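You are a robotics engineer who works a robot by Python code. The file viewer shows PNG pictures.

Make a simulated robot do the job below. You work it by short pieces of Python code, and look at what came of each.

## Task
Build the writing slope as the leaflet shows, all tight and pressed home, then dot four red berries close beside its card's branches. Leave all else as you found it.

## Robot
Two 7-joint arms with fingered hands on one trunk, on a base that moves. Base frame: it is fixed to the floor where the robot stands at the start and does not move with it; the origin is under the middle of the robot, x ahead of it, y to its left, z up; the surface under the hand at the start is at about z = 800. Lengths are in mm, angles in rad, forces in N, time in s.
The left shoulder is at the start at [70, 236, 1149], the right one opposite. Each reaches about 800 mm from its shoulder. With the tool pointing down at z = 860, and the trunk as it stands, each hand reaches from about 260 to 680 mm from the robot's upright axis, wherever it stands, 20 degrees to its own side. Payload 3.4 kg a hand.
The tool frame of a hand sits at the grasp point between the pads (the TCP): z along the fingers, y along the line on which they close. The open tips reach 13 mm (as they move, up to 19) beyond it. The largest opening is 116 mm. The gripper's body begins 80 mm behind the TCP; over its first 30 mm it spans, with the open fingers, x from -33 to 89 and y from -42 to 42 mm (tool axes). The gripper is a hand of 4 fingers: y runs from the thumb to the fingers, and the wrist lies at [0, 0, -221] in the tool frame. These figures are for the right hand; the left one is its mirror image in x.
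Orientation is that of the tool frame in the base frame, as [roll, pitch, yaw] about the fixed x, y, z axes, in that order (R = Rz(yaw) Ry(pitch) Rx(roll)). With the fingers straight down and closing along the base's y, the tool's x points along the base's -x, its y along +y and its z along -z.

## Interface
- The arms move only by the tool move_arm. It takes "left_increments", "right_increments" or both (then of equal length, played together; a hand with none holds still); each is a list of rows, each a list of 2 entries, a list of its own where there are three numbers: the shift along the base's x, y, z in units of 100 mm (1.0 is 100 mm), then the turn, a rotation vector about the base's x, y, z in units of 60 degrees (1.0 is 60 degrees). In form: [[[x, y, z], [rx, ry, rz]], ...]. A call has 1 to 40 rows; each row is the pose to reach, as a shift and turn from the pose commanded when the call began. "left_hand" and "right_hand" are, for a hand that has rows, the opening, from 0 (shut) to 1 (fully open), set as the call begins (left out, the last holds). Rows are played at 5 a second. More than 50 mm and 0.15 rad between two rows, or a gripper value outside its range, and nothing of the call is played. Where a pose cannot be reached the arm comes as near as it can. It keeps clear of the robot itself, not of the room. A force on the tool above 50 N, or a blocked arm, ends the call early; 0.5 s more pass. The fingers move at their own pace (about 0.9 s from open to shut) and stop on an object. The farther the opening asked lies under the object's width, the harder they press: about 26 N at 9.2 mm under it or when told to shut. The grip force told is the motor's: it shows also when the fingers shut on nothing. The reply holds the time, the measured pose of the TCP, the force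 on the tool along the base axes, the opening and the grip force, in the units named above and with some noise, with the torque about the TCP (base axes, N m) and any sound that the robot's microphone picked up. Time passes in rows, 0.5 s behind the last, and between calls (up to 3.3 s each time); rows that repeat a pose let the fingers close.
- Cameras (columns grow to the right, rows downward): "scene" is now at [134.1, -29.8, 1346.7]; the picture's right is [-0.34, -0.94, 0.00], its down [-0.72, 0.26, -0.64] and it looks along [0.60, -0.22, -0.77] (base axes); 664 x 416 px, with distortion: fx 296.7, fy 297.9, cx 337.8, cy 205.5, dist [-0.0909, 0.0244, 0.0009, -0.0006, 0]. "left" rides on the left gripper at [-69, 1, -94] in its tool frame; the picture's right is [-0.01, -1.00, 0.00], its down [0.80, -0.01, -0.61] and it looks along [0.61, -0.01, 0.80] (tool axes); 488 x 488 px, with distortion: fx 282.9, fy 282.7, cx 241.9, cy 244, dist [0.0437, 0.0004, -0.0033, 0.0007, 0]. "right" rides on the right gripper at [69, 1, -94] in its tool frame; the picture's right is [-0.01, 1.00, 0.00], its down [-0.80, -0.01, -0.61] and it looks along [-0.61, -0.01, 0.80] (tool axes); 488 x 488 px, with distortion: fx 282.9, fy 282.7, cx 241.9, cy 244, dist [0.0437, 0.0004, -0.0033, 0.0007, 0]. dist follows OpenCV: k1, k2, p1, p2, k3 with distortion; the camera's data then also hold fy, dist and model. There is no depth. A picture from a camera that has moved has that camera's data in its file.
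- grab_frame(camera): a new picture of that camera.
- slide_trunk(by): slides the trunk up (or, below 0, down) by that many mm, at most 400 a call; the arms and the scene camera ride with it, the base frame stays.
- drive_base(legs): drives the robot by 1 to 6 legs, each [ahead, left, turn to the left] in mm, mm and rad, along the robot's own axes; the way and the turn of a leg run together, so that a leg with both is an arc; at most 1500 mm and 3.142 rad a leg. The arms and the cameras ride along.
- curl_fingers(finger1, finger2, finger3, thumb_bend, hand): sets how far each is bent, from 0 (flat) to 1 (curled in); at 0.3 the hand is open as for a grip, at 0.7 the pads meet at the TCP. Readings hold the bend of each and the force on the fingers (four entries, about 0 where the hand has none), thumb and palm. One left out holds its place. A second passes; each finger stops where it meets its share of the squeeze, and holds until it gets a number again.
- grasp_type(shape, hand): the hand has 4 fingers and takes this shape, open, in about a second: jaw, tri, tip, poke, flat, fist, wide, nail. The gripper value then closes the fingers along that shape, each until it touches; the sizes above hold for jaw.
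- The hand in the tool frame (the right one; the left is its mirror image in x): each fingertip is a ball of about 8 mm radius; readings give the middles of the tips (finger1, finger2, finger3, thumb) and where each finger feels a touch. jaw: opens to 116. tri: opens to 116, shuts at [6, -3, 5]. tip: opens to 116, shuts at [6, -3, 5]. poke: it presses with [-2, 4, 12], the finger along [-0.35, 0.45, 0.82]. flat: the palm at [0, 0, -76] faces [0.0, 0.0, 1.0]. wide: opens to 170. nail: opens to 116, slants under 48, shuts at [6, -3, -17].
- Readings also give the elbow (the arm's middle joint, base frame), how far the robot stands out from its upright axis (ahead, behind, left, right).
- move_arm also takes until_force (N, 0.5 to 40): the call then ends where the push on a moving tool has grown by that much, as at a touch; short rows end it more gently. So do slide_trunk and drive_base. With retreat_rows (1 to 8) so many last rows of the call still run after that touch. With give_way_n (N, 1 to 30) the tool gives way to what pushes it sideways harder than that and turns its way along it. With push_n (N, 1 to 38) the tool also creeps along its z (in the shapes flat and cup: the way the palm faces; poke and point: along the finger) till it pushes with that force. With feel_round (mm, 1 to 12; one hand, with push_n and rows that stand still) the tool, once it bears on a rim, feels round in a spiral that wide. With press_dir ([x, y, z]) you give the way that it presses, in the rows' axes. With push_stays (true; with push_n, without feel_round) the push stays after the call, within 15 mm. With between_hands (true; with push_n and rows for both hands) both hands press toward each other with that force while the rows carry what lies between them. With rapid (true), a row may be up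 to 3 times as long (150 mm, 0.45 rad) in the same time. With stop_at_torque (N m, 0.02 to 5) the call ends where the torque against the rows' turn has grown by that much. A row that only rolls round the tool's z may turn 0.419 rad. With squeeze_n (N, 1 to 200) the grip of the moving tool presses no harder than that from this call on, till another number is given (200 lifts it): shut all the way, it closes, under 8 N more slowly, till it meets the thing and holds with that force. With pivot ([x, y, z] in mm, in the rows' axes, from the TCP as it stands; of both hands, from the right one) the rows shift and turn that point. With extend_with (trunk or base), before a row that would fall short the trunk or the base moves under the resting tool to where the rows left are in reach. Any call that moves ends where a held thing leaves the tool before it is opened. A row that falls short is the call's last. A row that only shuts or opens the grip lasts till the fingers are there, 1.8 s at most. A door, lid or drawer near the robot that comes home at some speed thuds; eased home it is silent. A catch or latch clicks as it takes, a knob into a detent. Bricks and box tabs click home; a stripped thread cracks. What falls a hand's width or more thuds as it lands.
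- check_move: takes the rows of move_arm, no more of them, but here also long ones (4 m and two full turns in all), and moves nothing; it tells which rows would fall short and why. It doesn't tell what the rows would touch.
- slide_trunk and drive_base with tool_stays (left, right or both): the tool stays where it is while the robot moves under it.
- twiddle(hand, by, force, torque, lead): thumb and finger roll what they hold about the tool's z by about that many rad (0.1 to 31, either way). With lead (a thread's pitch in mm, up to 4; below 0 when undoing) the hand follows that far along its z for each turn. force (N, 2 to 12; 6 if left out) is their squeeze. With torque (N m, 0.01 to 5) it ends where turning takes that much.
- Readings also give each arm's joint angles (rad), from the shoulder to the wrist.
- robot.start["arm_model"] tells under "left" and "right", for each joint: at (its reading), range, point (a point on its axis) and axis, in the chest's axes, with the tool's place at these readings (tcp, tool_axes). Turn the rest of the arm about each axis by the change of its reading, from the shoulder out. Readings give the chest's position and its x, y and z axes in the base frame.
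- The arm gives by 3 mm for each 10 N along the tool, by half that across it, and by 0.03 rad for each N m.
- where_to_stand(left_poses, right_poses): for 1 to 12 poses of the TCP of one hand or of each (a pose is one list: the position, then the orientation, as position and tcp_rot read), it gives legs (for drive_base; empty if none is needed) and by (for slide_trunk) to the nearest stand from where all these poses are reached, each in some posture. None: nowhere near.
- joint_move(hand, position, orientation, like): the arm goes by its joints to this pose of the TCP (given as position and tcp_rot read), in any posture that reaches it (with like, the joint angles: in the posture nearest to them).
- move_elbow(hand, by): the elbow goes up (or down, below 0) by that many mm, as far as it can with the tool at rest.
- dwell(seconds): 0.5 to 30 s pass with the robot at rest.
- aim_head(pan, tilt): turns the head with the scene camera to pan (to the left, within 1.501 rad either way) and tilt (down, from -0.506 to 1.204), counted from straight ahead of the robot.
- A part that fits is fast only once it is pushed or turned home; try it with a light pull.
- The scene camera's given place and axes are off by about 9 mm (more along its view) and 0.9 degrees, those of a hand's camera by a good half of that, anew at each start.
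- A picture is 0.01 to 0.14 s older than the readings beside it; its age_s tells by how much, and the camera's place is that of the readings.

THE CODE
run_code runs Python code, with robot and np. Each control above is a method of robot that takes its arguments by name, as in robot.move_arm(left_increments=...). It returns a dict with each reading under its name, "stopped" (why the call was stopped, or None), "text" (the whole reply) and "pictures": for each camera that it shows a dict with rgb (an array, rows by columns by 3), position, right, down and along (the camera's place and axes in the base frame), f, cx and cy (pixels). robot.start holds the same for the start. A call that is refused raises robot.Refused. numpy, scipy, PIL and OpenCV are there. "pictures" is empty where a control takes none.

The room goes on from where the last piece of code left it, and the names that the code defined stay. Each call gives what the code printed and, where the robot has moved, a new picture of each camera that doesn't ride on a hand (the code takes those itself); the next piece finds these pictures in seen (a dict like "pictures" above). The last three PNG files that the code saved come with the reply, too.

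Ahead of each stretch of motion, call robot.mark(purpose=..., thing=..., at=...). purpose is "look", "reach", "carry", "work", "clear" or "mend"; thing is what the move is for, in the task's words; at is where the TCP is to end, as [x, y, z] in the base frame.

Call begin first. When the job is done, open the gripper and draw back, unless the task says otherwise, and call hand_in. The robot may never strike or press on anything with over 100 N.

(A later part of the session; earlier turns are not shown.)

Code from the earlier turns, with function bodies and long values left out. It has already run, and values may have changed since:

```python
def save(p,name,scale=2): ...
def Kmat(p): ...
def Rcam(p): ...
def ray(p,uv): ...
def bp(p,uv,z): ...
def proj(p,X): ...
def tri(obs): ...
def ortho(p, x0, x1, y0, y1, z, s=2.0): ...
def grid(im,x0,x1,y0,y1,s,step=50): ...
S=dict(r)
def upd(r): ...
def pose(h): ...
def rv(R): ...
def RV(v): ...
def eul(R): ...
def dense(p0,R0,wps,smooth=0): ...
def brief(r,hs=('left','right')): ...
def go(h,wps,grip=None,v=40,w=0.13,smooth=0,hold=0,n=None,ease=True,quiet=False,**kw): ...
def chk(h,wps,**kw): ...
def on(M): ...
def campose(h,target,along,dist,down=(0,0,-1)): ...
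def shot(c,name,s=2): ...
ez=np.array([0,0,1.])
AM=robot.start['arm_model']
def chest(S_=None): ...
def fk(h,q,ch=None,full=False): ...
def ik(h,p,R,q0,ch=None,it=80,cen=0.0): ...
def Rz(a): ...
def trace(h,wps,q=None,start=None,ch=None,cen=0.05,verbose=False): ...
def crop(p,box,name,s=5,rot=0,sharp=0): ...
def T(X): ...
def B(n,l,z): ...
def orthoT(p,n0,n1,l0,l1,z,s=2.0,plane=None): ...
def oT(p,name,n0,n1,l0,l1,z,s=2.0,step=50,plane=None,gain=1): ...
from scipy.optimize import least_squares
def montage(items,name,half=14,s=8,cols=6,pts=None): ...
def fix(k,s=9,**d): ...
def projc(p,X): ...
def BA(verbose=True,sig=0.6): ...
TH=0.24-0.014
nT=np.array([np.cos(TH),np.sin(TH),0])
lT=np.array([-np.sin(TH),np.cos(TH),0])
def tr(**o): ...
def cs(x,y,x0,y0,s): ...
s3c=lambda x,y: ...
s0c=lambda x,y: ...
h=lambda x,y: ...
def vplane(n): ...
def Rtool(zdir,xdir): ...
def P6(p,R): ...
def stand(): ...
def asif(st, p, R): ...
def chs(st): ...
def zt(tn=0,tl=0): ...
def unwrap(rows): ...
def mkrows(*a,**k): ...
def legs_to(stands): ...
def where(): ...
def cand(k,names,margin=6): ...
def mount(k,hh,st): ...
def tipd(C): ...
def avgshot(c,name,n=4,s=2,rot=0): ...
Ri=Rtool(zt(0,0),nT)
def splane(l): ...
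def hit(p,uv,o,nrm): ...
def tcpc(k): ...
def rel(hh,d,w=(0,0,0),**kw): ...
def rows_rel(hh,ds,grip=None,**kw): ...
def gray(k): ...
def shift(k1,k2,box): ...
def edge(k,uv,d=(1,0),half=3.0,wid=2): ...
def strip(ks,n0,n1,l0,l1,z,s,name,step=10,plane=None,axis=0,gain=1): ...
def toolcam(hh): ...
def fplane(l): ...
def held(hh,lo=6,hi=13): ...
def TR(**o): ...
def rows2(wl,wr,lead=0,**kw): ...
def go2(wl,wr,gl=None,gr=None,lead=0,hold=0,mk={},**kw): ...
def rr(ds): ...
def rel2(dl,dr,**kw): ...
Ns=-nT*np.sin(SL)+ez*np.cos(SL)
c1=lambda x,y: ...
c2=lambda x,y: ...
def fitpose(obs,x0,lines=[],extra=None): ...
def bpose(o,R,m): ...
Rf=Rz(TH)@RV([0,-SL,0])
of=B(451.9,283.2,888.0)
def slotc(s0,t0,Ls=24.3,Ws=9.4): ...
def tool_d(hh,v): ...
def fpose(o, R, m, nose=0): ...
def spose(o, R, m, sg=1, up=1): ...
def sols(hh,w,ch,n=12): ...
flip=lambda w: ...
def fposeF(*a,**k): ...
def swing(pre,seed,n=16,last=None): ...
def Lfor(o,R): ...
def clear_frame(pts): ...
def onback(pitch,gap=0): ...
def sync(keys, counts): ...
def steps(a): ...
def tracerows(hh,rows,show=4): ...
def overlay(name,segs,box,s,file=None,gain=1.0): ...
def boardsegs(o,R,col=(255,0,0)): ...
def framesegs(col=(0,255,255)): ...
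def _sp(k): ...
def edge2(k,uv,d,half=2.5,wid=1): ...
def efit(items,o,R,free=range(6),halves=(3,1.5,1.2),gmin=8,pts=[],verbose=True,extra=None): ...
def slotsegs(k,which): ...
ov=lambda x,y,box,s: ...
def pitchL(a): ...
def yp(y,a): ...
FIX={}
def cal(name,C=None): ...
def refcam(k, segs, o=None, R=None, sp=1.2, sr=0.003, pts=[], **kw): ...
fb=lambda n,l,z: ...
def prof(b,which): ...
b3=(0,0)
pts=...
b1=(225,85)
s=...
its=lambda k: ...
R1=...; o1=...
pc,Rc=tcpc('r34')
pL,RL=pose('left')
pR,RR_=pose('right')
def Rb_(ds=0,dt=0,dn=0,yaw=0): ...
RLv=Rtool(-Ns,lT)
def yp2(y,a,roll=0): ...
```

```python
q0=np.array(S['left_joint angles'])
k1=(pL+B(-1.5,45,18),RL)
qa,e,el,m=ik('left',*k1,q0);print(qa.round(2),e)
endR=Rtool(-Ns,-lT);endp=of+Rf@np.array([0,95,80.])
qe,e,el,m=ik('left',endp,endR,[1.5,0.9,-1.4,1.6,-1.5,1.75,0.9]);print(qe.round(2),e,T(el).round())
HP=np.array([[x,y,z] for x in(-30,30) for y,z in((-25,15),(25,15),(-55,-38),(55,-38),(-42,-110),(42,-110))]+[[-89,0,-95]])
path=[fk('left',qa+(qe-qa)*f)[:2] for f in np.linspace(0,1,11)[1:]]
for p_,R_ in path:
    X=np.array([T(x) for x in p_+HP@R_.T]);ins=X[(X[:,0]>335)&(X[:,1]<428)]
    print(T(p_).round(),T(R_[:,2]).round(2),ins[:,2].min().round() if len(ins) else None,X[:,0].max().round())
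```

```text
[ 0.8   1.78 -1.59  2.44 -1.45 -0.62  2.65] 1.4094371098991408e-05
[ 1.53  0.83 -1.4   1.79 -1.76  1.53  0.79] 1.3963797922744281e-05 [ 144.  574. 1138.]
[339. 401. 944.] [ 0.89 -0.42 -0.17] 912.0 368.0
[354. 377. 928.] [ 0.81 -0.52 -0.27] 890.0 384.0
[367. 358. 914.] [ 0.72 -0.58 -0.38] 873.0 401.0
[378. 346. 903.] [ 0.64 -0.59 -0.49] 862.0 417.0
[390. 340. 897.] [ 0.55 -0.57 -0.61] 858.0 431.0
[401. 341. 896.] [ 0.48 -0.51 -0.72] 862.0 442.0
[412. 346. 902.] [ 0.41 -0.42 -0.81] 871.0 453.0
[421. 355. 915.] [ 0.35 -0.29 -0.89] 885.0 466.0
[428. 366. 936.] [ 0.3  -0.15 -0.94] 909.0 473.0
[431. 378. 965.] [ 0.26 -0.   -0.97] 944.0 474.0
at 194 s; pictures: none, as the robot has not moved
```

```python
def jpath(hh,qa,qe,via,n=12):
    # wrist joints run linearly, the other four keep the TCP on the arc through via
    from scipy.interpolate import CubicSpline
    P=np.array([fk(hh,qa)[0]]+list(via)+[fk(hh,qe)[0]]);cs=CubicSpline(np.linspace(0,1,len(P)),P);lo,hi=np.array(AM[hh]['range']).T;out=[]
    for f in np.linspace(0,1,n+1)[1:]:
        qi=qa+(qe-qa)*f
        s=least_squares(lambda x:np.r_[(fk(hh,np.r_[x,qi[4:]])[0]-cs(f))/30,(x-qi[:4])*1.5],np.clip(qi[:4],lo[:4]+.06,hi[:4]-.06),bounds=(lo[:4]+.05,hi[:4]-.05))
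        out.append(np.r_[s.x,qi[4:]])
    return out
Q=jpath('left',qa,qe,[B(400,425,995)])
path=[fk('left',q)[:2] for q in Q]
for q,(p_,R_) in zip(Q,path):
    X=np.array([T(x) for x in p_+HP@R_.T]);ins=X[(X[:,0]>335)&(X[:,1]<428)]
    print(q.round(1),T(p_).round(),T(R_[:,2]).round(2),ins[:,2].min().round() if len(ins) else None,X[:,0].max().round())
wl=[k1]+path[:-1]+[(endp,endR)]
rowsL=mkrows(pL,RL,wl,v=22,w=0.13);n=len(rowsL)
rowsR=[[[0,0,0],[0,0,0]]]*4+mkrows(pR,RR_,[Rb_(dn=11)],n=n-4)
a=dict(left_increments=rowsL,right_increments=rowsR);steps(a);print(robot.check_move(**a)['text'].split('\n')[0])
```

```text
[ 0.9  1.8 -1.5  2.4 -1.5 -0.4  2.5] [339. 432. 971.] [ 0.93 -0.35 -0.13] 939.0 365.0
[ 1.   1.8 -1.5  2.4 -1.5 -0.3  2.3] [354. 433. 979.] [ 0.9  -0.4  -0.19] 941.0 382.0
[ 1.1  1.7 -1.5  2.3 -1.5 -0.1  2.2] [369. 432. 985.] [ 0.87 -0.42 -0.26] 944.0 399.0
[ 1.1  1.7 -1.4  2.3 -1.6  0.1  2. ] [381. 431. 990.] [ 0.83 -0.44 -0.34] 976.0 414.0
[ 1.2  1.6 -1.4  2.3 -1.6  0.3  1.9] [393. 428. 993.] [ 0.79 -0.44 -0.43] 971.0 428.0
[ 1.3  1.6 -1.4  2.2 -1.6  0.5  1.7] [402. 424. 994.] [ 0.74 -0.42 -0.52] 965.0 440.0
[ 1.3  1.5 -1.4  2.2 -1.6  0.6  1.6] [411. 419. 993.] [ 0.69 -0.4  -0.61] 960.0 449.0
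[ 1.4  1.4 -1.4  2.1 -1.7  0.8  1.4] [418. 413. 991.] [ 0.63 -0.35 -0.69] 955.0 457.0
[ 1.4  1.3 -1.4  2.1 -1.7  1.   1.3] [423. 406. 987.] [ 0.55 -0.29 -0.78] 951.0 462.0
[ 1.5  1.1 -1.4  2.  -1.7  1.2  1.1] [428. 398. 981.] [ 0.47 -0.22 -0.86] 948.0 464.0
[ 1.5  1.  -1.4  1.9 -1.7  1.3  0.9] [430. 389. 974.] [ 0.37 -0.12 -0.92] 946.0 471.0
[ 1.5  0.8 -1.4  1.8 -1.8  1.5  0.8] [431. 378. 965.] [ 0.26 -0.   -0.97] 944.0 474.0
left_increments 28 max step 21.2 0.125
right_increments 28 max step 1.3 0.015
left hand would fall short: row 21, 22, 23, 24, 25, 26, 27, 28 (row 21: joint 2, 7 at its end (1 is at the shoulder); short by 6.0 mm and 0.122 rad; another posture of the arm reaches the last pose; with extend_with the robot looks for a place from which the rows are in reach)
at 194 s; pictures: scene
```

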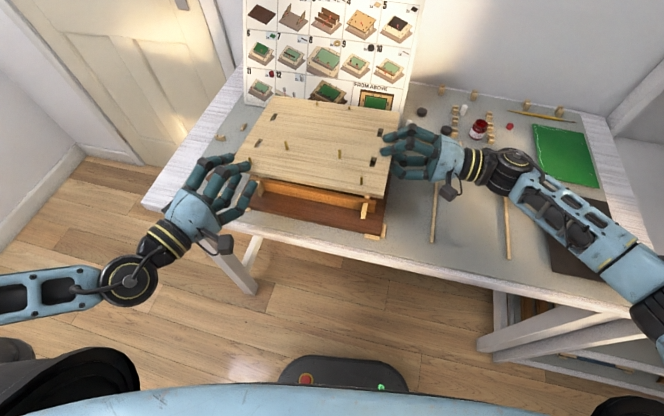

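```python
rowsL=mkrows(pL,RL,[(pL+B(-1.5,40,12),RL),(B(338,455,985),Rz(-0.05)@RL)],v=16,smooth=6);n=14
rowsL+=[rowsL[-1]]*(n-len(rowsL))
rowsR=[[[0,0,0],[0,0,0]]]*4+mkrows(pR,RR_,[Rb_(dn=11)],n=n-4)
a=dict(left_increments=rowsL,right_increments=rowsR);steps(a);c=robot.check_move(**a)['text']
robot.mark(purpose="carry",thing="top board",at=[float(x) for x in Rb_()[0]])
if 'every row' in c:
    r=upd(robot.move_arm(**a));brief(r);where()
else:print(c)
q0=np.array(S['left_joint angles'])
qm,e,el,m=ik('left',B(425,400,1000),fk('left',Q[8])[1],Q[8]);print(qm.round(2))
for f in np.linspace(0,1,7):
    p_,R_=fk('left',q0+(qm-q0)*f)[:2];X=np.array([T(x) for x in p_+HP@R_.T]);ins=X[(X[:,0]>335)&(X[:,1]<428)]
    print(T(p_).round(),T(R_[:,2]).round(2),ins[:,2].min().round() if len(ins) else None)
avgshot('scene','s47');avgshot('right','r35')
```

```text
left_increments 14 max step 14.299999999999999 0.016
right_increments 14 max step 3.3000000000000003 0.039
left p [226.0, 519.5, 987.6] rot [1.645, 0.054, 1.45] F [0.2, 0.6, -0.1] M [-0.03, 0.0, 0.01] open 29.8 grip 0.0 
   ff [0.1, 0.0, 0.1, 0.1, 0.0, 0.0] q [0.82, 1.861, -1.478, 2.382, -1.658, -0.515, 2.969] elb [-244.4, 583.8, 1176.9]
right p [406.3, 252.0, 896.3] rot [1.569, 0.253, -2.909] F [0.5, -0.8, 0.8] M [-0.07, 0.09, -0.07] open 5.1 grip 25.6 
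   ff [24.4, 23.9, 26.6, 0.0, 23.9, 0.0] q [0.614, 0.693, -0.927, 1.401, -0.522, 0.906, 1.087] elb [256.6, -183.8, 968.8]
  > right_touch: [[19.5, 5.0, 3.7], [-18.7, 4.5, 3.9], [-18.6, -3.7, 3.8], [17.2, -4.1, 3.6]]
  > left joints allow a turn about the tool's z of: [5.934, 0.0]
  > right joints allow a turn about the tool's z of: [2.793, -4.363]
stand [-61.2 118.8] 0.148 chest z 1142.0
left T [336.7 455.6 987.6] elbow [-107.  624. 1177.]
right T [452.4 154.5 896.3] elbow [ 209. -237.  969.]
[ 1.47  1.24 -1.36  2.05 -1.67  1.02  1.28]
[334. 456. 989.] [ 0.94 -0.35 -0.07] 965.0
[359. 436. 975.] [ 0.89 -0.42 -0.2 ] 940.0
[380. 419. 966.] [ 0.83 -0.46 -0.32] 926.0
[398. 407. 964.] [ 0.76 -0.47 -0.45] 922.0
[412. 400. 968.] [ 0.69 -0.45 -0.57] 930.0
[421. 398. 980.] [ 0.62 -0.39 -0.68] 947.0
[ 425.  400. 1000.] [ 0.55 -0.29 -0.78] 964.0
at 197 s; pictures: scene, s47.png, r35.png
```

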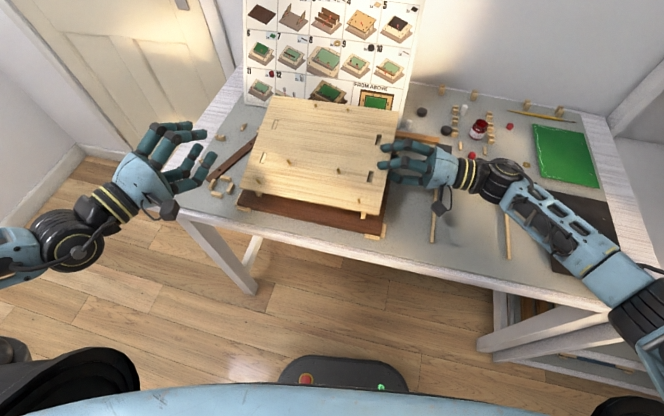

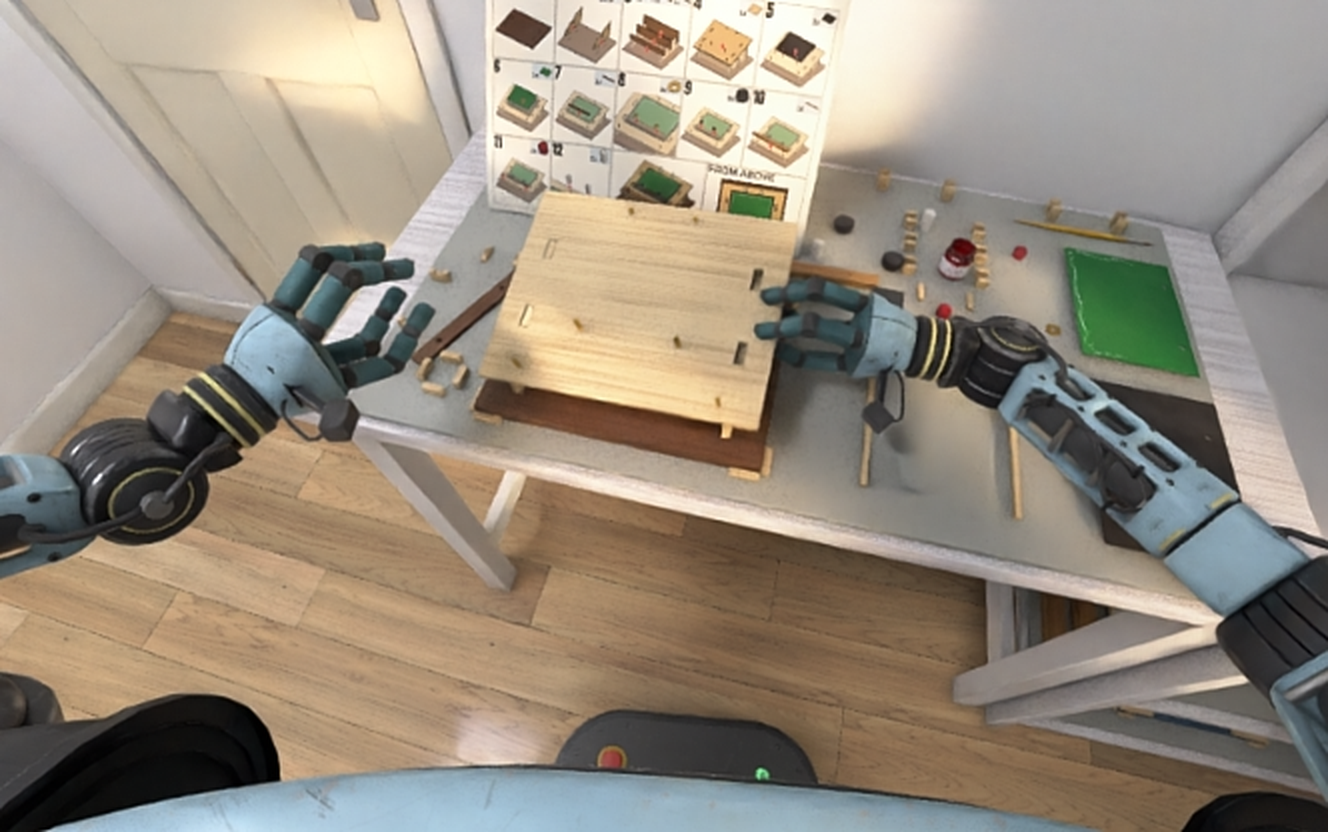

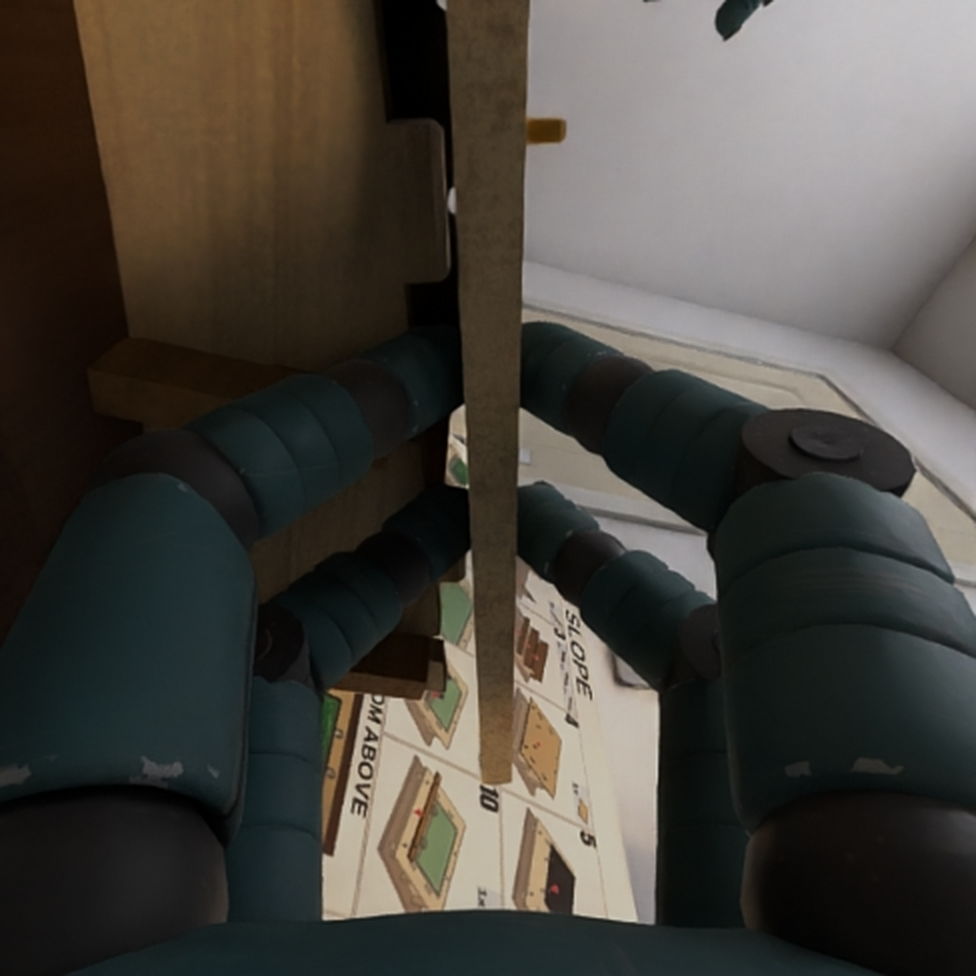

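```python
robot.mark(purpose="work",thing="top board",at=[float(x) for x in Rb_()[0]])
d=T(-Ns)
r=rows_rel('right',[tuple(d*k) for k in (3,6,8,10,12,14,16)],until_force=9)
print((Rf.T@(np.array(S['right_position'])-of)).round(1))
avgshot('scene','s48');avgshot('right','r36')
```

```text
STOPPED: stopped in row 7 (right hand): the force on the tool changed by as much as was asked; the commanded pose now lies on the row's line, as far along as the tool got
right p [409.2, 251.9, 884.0] rot [1.565, 0.256, -2.909] F [-2.9, -2.2, 1.9] M [0.04, 0.04, 0.02] open 5.1 grip 26.1 
   ff [25.7, 26.3, 25.1, 0.0, 23.6, 0.1] q [0.616, 0.66, -0.929, 1.337, -0.52, 0.939, 1.058] elb [256.5, -176.4, 963.0]
  > right_touch: [[19.7, 5.0, 4.0], [-18.9, 6.1, 3.3], [-18.1, -3.1, 4.3], [18.2, -3.8, 3.5]]
  > right joints allow a turn about the tool's z of: [2.793, -4.363]
  > stopped in row 7 (right hand): the force on the tool changed by as much as was asked; the commanded pose now lies on the row's line, as far along as the tool got
   T [455.2 153.8 884. ] F(T) [-3.3 -1.5  1.9] M(T) [0.05 0.03 0.02]
[   2.2 -129.4   -4.7]
at 199 s; pictures: scene, s48.png, r36.png
```

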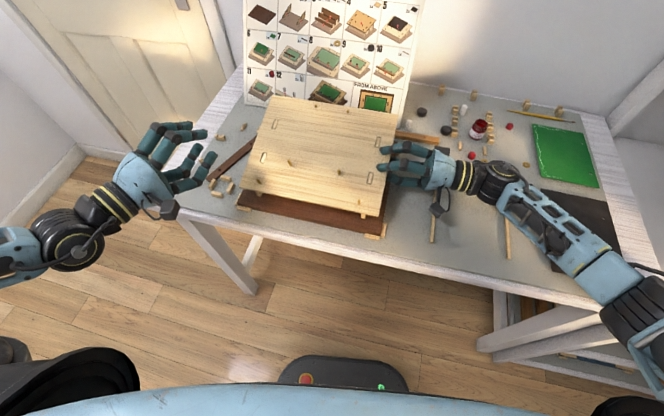

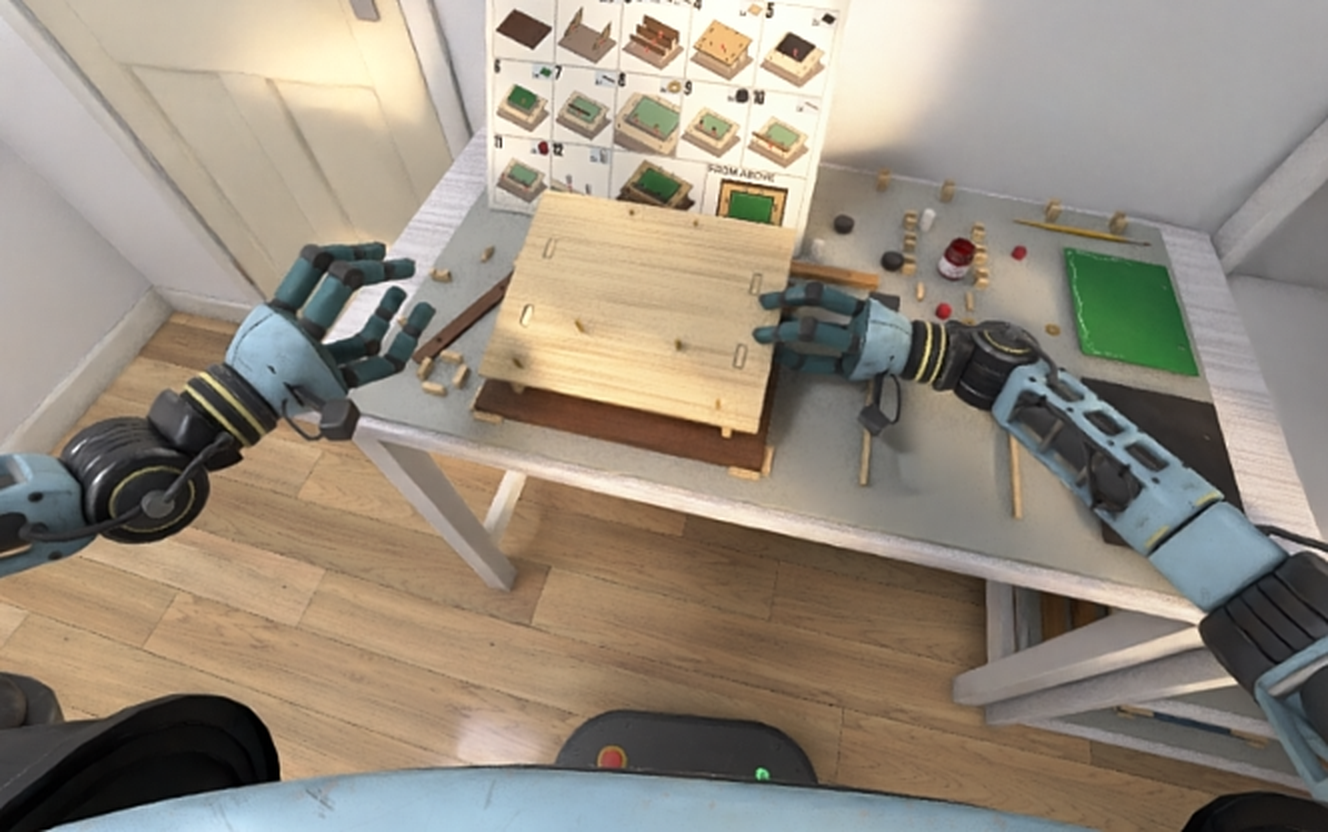

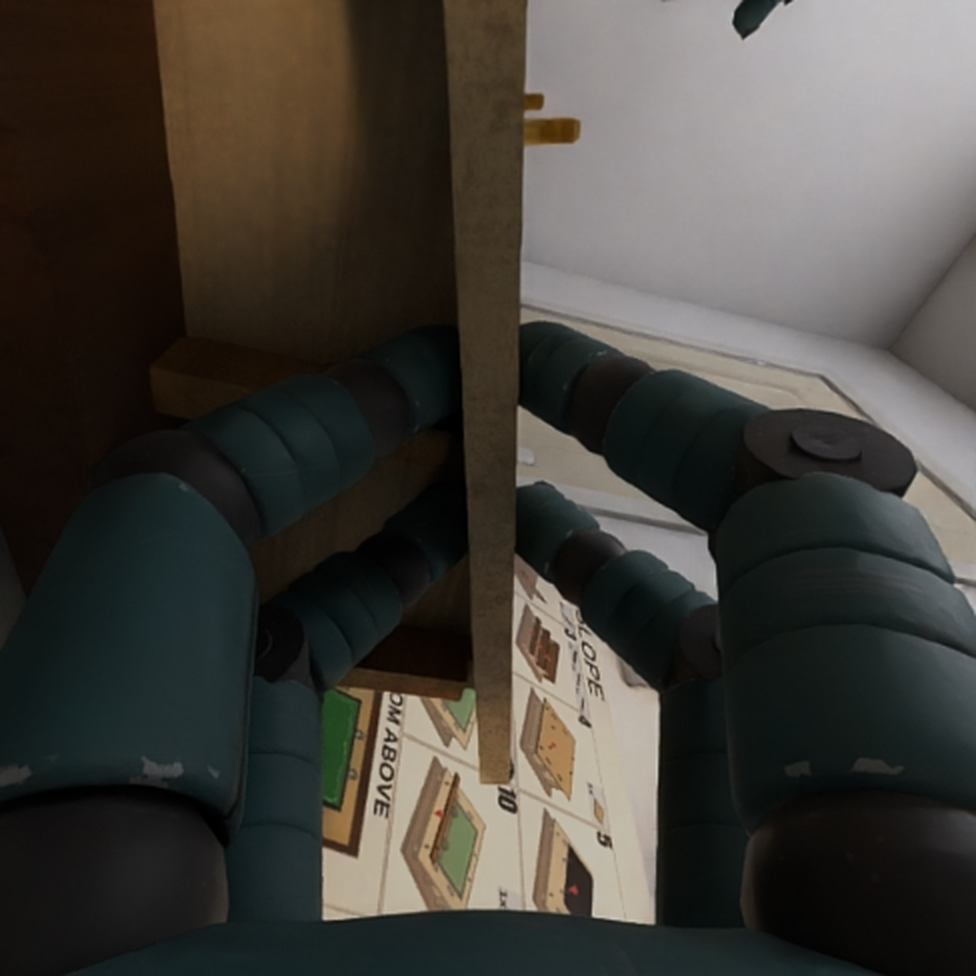

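```python
robot.mark(purpose="reach",thing="top board's left side",at=[float(x) for x in of+Rf@np.array([0,110,13.])])
w=fk('left',qm)[:2]
r=upd(robot.joint_move(hand='left',position=[float(x) for x in w[0]],orientation=[float(x) for x in eul(w[1])],like=[float(x) for x in qm]));brief(r,('left',))
endR=Rtool(-Ns,-lT)
wl=[(of+Rf@np.array([0,108,60.]),endR),(of+Rf@np.array([0,108,24.]),endR)]
c=chk('left',wl,v=30)
if 'every row' in c['text']:r=go('left',wl,grip=0.1,v=30,smooth=10)
avgshot('left','l41')
```

```text
left p [323.4, 485.7, 1000.8] rot [-2.782, -0.582, -0.862] F [-0.2, 0.0, 0.0] M [-0.02, 0.04, 0.01] open 30.0 grip 0.1 
   ff [0.0, 0.0, 0.0, 0.0, 0.0, 0.0] q [1.389, 1.243, -1.265, 2.066, -1.684, 1.052, 1.279] elb [-96.8, 620.7, 1127.6]
  > right_touch: [[19.0, 5.1, 4.7], [-18.9, 6.5, 4.2], [-18.9, -2.2, 4.1], [18.1, -4.8, 3.8]]
9 rows: every row is in reach
left fingertips at the last pose, as now bent (base frame): [[323.0, 494.0, 900.0], [331.0, 457.0, 900.0], [373.0, 467.0, 911.0], [365.0, 503.0, 912.0]]
left p [346.3, 478.7, 910.7] rot [-2.881, -0.007, -1.347] F [0.6, -0.8, -0.4] M [-0.01, 0.0, 0.01] open 11.1 grip 0.0 
   ff [0.0, 0.0, 0.1, 0.0, 0.0, 0.0] q [1.445, 0.84, -1.466, 1.742, -1.827, 1.396, 0.757] elb [10.4, 592.5, 1119.7]
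  > right_touch: [[19.7, 5.0, 4.5], [-18.4, 6.2, 4.1], [-19.1, -3.7, 3.6], [18.8, -3.7, 4.1]]
  > left joints allow a turn about the tool's z of: [3.665, -2.269]
at 203 s; pictures: scene, l41.png
```

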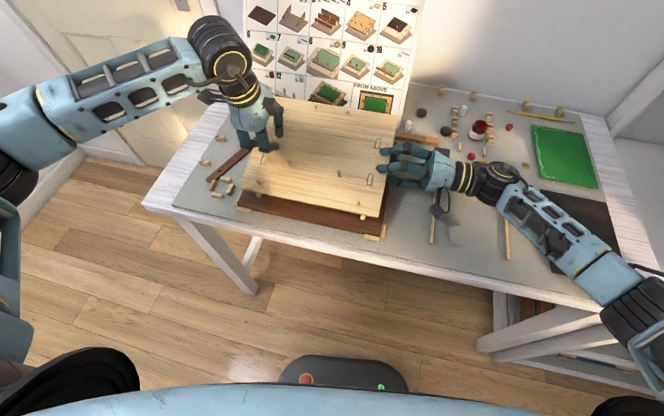

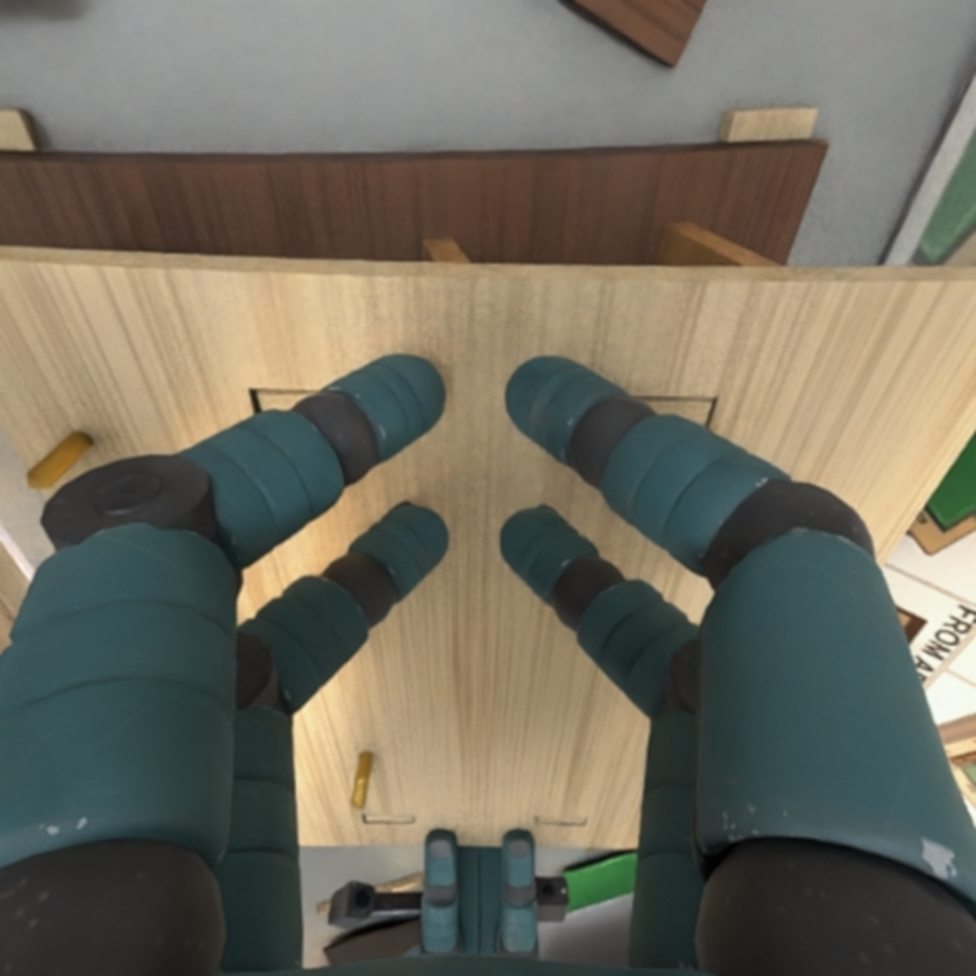

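```python
robot.mark(purpose="work",thing="top board",at=[float(x) for x in of+Rf@np.array([0,108,12.])])
d=T(-Ns)
r=rel2([tuple(d*k) for k in (6,10,10,10,10,10,10,10)],[(0,0,0)]*8,push_n=18,press_dir=[float(x) for x in -Ns])
for hh in('left','right'):print(hh,(Rf.T@(np.array(S[hh+'_position'])-of)).round(1),S[hh+'_mean force'])
print(r['text'][-600:])
avgshot('right','r37');avgshot('scene','s49')
```

```text
left p [350.1, 479.1, 899.9] rot [-2.865, -0.004, -1.345] F [-2.5, -0.7, 17.8] M [0.16, -0.05, -0.01] open 10.2 grip 0.2 
   ff [2.5, 3.4, 3.7, 0.0, 8.8, 0.0] q [1.421, 0.822, -1.477, 1.712, -1.857, 1.365, 0.75] elb [12.3, 588.0, 1114.6]
right p [411.8, 251.5, 882.7] rot [1.556, 0.262, -2.908] F [-0.3, 0.9, 16.9] M [0.1, 0.03, 0.01] open 5.1 grip 26.0 
   ff [28.4, 29.3, 20.1, 0.1, 21.6, 0.0] q [0.618, 0.637, -0.929, 1.295, -0.515, 0.962, 1.033] elb [256.5, -171.7, 961.4]
  > left_mean force: [-3.48, -0.28, 18.14]
  > left_touch: [[-19.1, 7.6, 11.5], [18.4, 6.0, 9.5], [18.6, -6.4, 11.4], [-18.8, -9.8, 11.7]]
  > right_mean force: [0.22, 0.35, 15.34]
  > right_touch: [[19.2, 7.6, 3.9], [-19.4, 6.9, 3.9], [-19.2, -1.8, 3.3], [18.0, -0.6, 3.2]]
  > left joints allow a turn about the tool's z of: [3.665, -2.269]
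  > right joints allow a turn about the tool's z of: [2.618, -4.363]
left T [448.6 388.5 899.9] F(T) [-2.6 -0.1 17.8] M(T) [ 0.14 -0.08 -0.01]
right T [457.7 152.8 882.7] F(T) [-0.1  0.9 16.9] M(T) [0.1  0.01 0.01]
left [ -0.2 105.3  12.4] [-3.48, -0.28, 18.14]
right [   4.2 -130.4   -6.6] [0.22, 0.35, 15.34]
[[19.2, 7.6, 3.9], [-19.4, 6.9, 3.9], [-19.2, -1.8, 3.3], [18.0, -0.6, 3.2]]
right_joint angles: [0.618, 0.637, -0.929, 1.295, -0.515, 0.962, 1.033]
right_elbow: [256.5, -171.7, 961.4]
left joints allow a turn about the tool's z of: [3.665, -2.269]
right joints allow a turn about the tool's z of: [2.618, -4.363]
trunk travel left (down, up): [-648.0, 292.0]
robot x, y, heading: [-86.3, 102.2, 0.374]
stands out: [592.0, 263.0, 484.0, 457.0]
chest position: [-89.0, 98.9, 1144.9]
chest axes: [[0.9289, 0.3704, 0.0023], [-0.3704, 0.9289, 0.0004], [-0.002, -0.0012, 1.0]]
head pan, tilt: [0.099, 1.0]
at 206 s; pictures: scene, r37.png, s49.png
```

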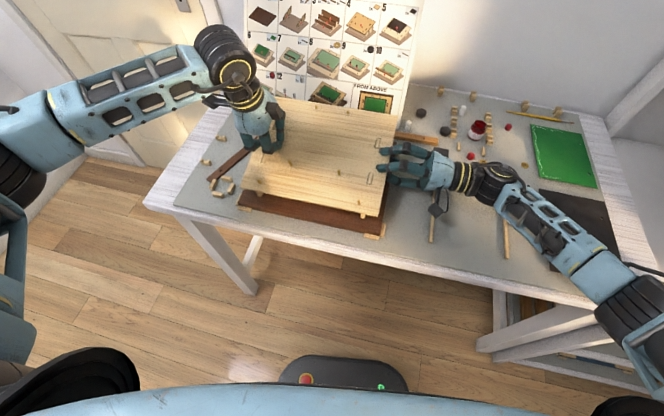

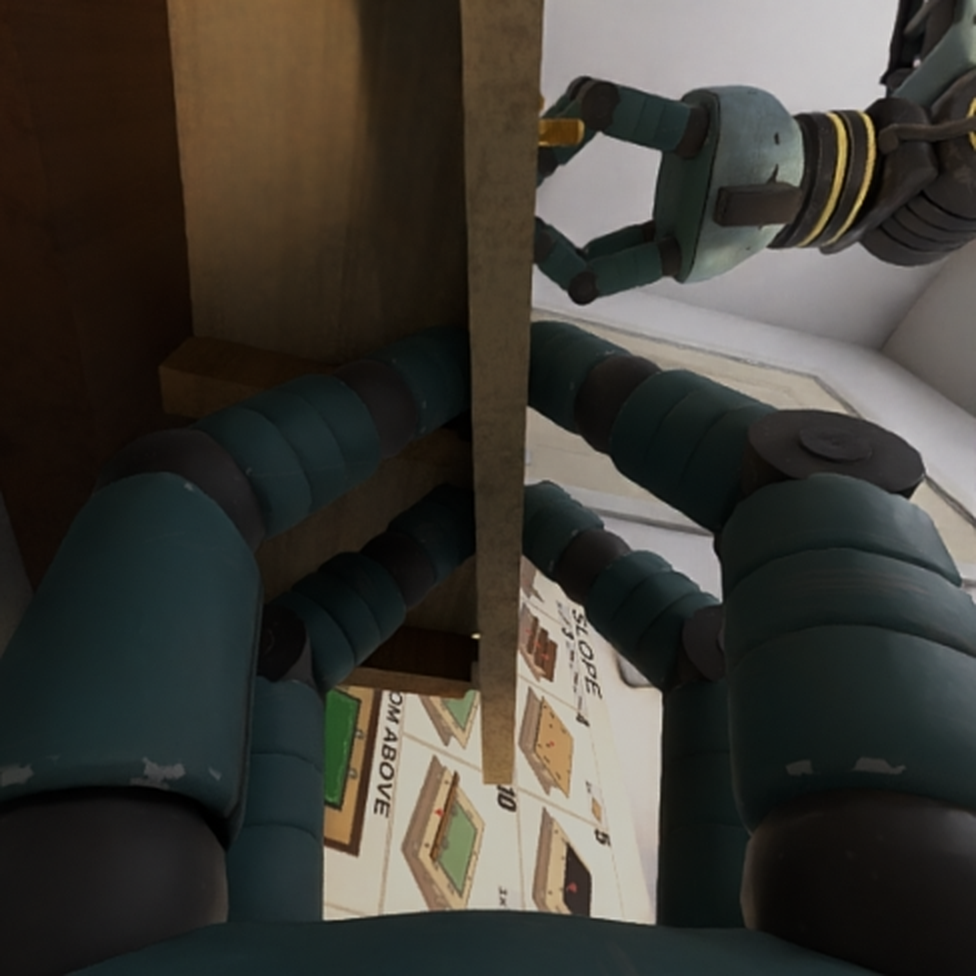

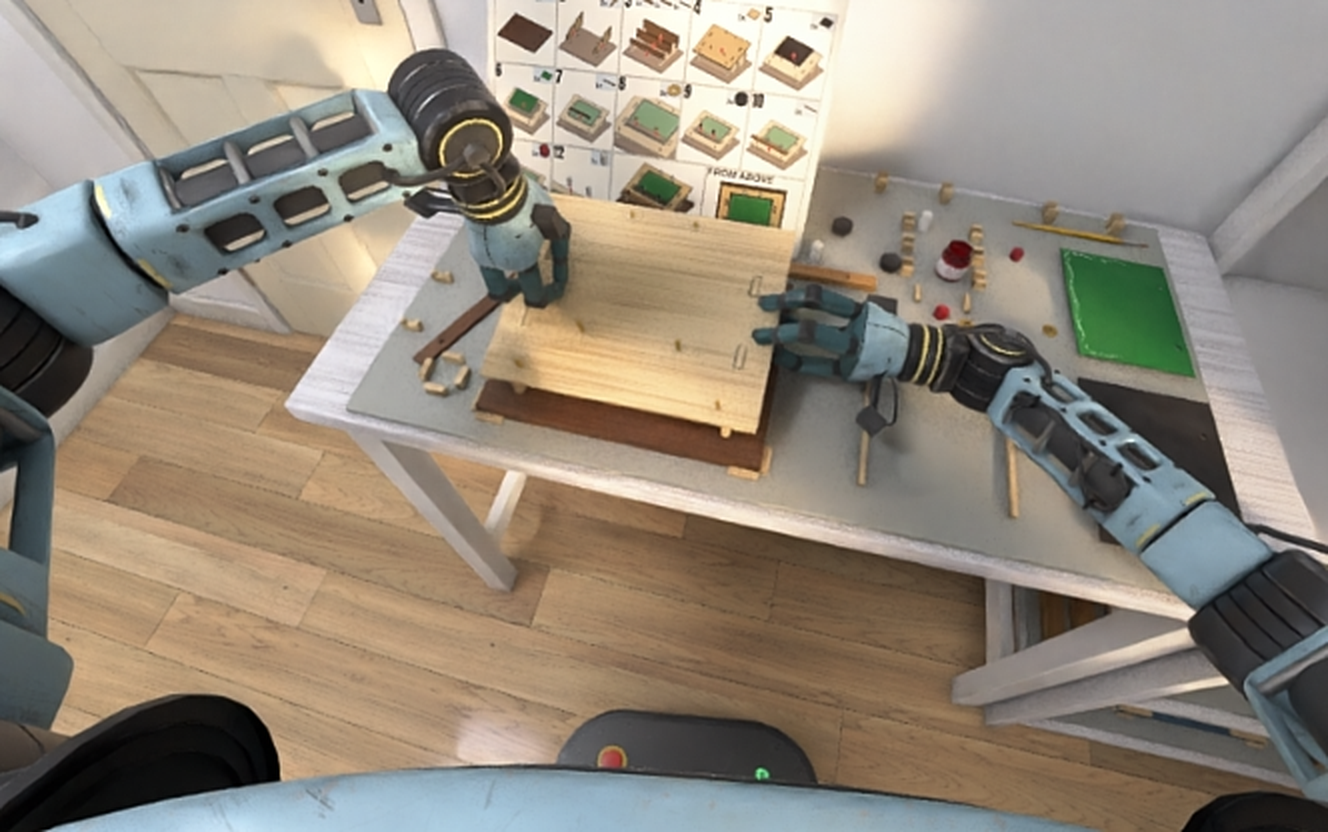

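```python
FIX.clear()
strip(['s43','r30','s46'],300,560,-380,-160,818,2.2,'m.png',step=20,axis=1)
pL,RL=pose('left');pR,RR_=pose('right')
st2=(90,130,0.1,0)
barx=B(0.92,-0.39,0);barx/=np.linalg.norm(barx)
Lwait=asif(st2,B(452,493,960),Rtool(-ez,barx));print(T(Lwait[0]))
wl=[(pL+Ns*30,RL),Lwait]
wr=[(pR+Ns*3,RR_),(pR+Ns*4-lT*38,RR_),(B(450,30,950),Rtool(B(0,0.8,-0.6),B(-0.85,-0.3,-0.4))),(B(440,-120,960),Rtool(B(0,0.2,-0.98),B(0.1,-0.98,-0.2))),(B(428,-271,905),Ri)]
a=rows2(wl,wr,0,smooth=8);steps(a);print(robot.check_move(**a)['text'].split('\n')[0]);tracerows('right',a['right_increments'])
```

```text
[282.961 498.891 960.   ]
left_increments 30 max step 14.2 0.046
right_increments 30 max step 27.200000000000003 0.126
every row is in reach
right 3 [454.  76. 916.] elb [ 203. -292. 1028.] [ 0.8  1.  -1.   1.5 -0.7  1.   1.2] 0 0.98
right 7 [449.  17. 951.] elb [ 201. -319. 1087.] [ 1.1  1.1 -1.1  1.7 -1.   1.1  1.4] 0 0.81
right 11 [445. -40. 955.] elb [ 208. -318. 1105.] [ 1.2  1.1 -1.1  1.6 -1.2  1.4  1.1] 0 0.57
right 15 [442. -97. 958.] elb [ 200. -326. 1122.] [ 1.3  1.2 -1.2  1.7 -1.4  1.6  0.8] 0 0.42
right 19 [ 438. -150.  949.] elb [ 182. -340. 1130.] [ 1.3  1.3 -1.2  1.8 -1.5  1.6  0.2] 0 0.39
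right 23 [ 434. -201.  930.] elb [ 166. -349. 1133.] [ 1.3  1.3 -1.3  1.7 -1.5  1.6 -0.4] 0 0.39
right 27 [ 429. -252.  912.] elb [ 146. -359. 1135.] [ 1.3  1.4 -1.3  1.7 -1.6  1.6 -1. ] 0 0.43
right 29 [ 428. -271.  905.] elb [ 137. -362. 1136.] [ 1.3  1.5 -1.3  1.7 -1.6  1.5 -1.2] 0 0.46
at 206 s; pictures: scene, m.png
```

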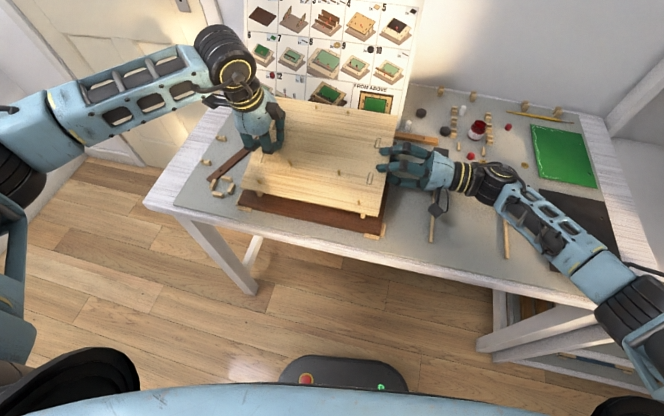

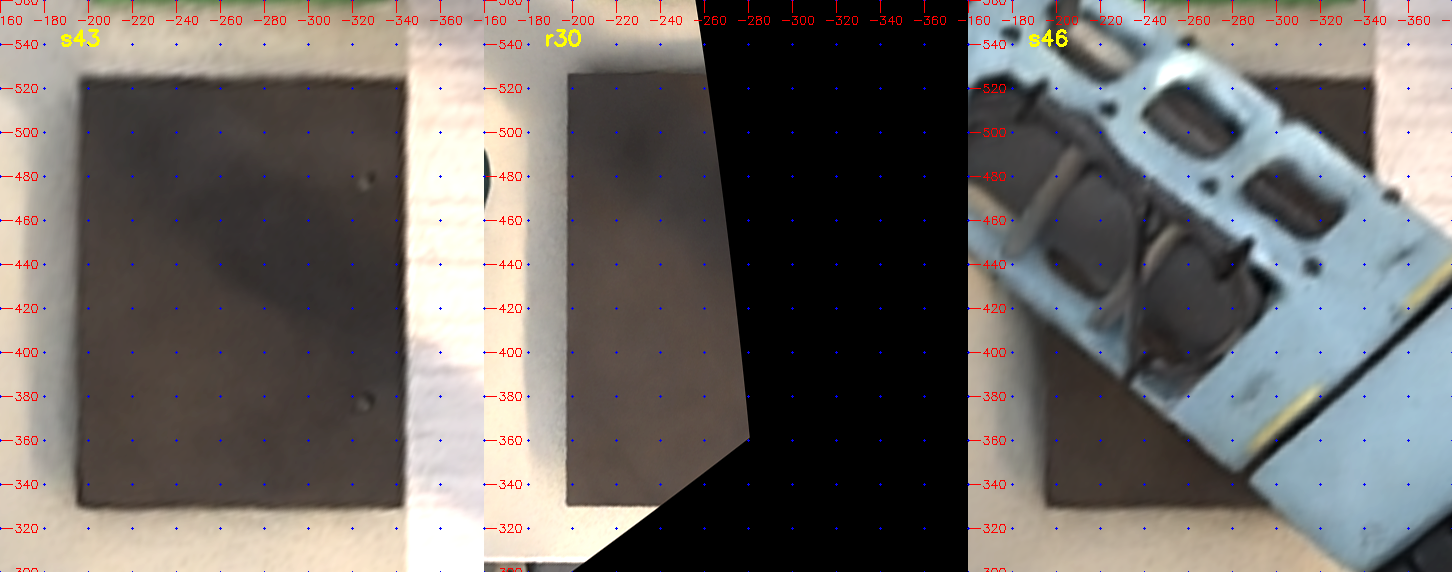

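```python
wr=[(pR+Ns*4.5-lT*36,RR_)]+wr[2:]
rowsR=[[list(Ns*0.045),[0,0,0]]]*2
rest=mkrows(pR+Ns*4.5,RR_,wr,smooth=8,w=0.14)
rowsR+=[[list(np.array(a_)+Ns*0.045),b_] for a_,b_ in rest]
rowsL=mkrows(pL,RL,[(pL+Ns*35,RL),(Lwait[0]+ez*6,Lwait[1])],n=16,smooth=8);rowsL+=[rowsL[-1]]*(len(rowsR)-len(rowsL))
a=dict(left_increments=rowsL,right_increments=rowsR);steps(a);print(np.round(np.array([T(np.array(x[0])*100) for x in rowsR[:6]]),1))
c=robot.check_move(**a)['text']
robot.mark(purpose="reach",thing="mat",at=[float(x) for x in B(428,-271,810)])
if 'every row' in c:
    r=upd(robot.move_arm(**a,right_hand=0.19,left_hand=0.35));brief(r);where()
    r=upd(robot.grasp_type(shape='wide',hand='right'));print(S['right_fingertips'],S['right_opening'])
else:print(c)
avgshot('scene','s50');avgshot('right','r38')
```

```text
left_increments 29 max step 22.1 0.09
right_increments 29 max step 27.1 0.14
[[ -1.2  -0.    4.3]
 [ -1.2  -0.    4.3]
 [ -1.2 -22.    4.3]
 [ -2.  -47.7  12.9]
 [ -3.3 -64.9  25.3]
 [ -4.6 -82.1  37.8]]
left p [165.7, 551.1, 958.6] rot [3.125, 0.001, -0.127] F [0.6, 0.3, -0.1] M [0.01, 0.0, -0.03] open 40.3 grip 0.0 
   ff [0.0, 0.1, 0.1, 0.0, 0.0, 0.1] q [1.445, 1.37, -1.316, 2.068, -1.517, 1.693, 1.763] elb [-132.3, 621.0, 1140.1]
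right p [478.5, -169.5, 898.2] rot [-3.129, -0.003, 0.221] F [-0.2, -0.3, 0.8] M [0.01, -0.01, -0.03] open 23.7 grip 0.0 
   ff [0.1, 0.1, 0.0, 0.1, 0.0, 0.1] q [1.073, 1.48, -1.112, 1.733, -1.613, 1.534, -1.171] elb [212.6, -322.5, 1132.1]
  > left joints allow a turn about the tool's z of: [4.712, -1.222]
  > right joints allow a turn about the tool's z of: [4.189, -1.745]
stand [-61.2 118.8] 0.148 chest z 1144.3
left T [285.  500.  958.6] elbow [  10.  635. 1140.]
right T [ 428.4 -272.4  898.2] elbow [ 135. -362. 1132.]
[[19.1, 90.3, -10.3], [-19.0, 91.9, -11.3], [-18.9, -92.3, -12.1], [17.7, -91.5, -10.6]] 164.5
at 213 s; pictures: scene, s50.png, r38.png
```

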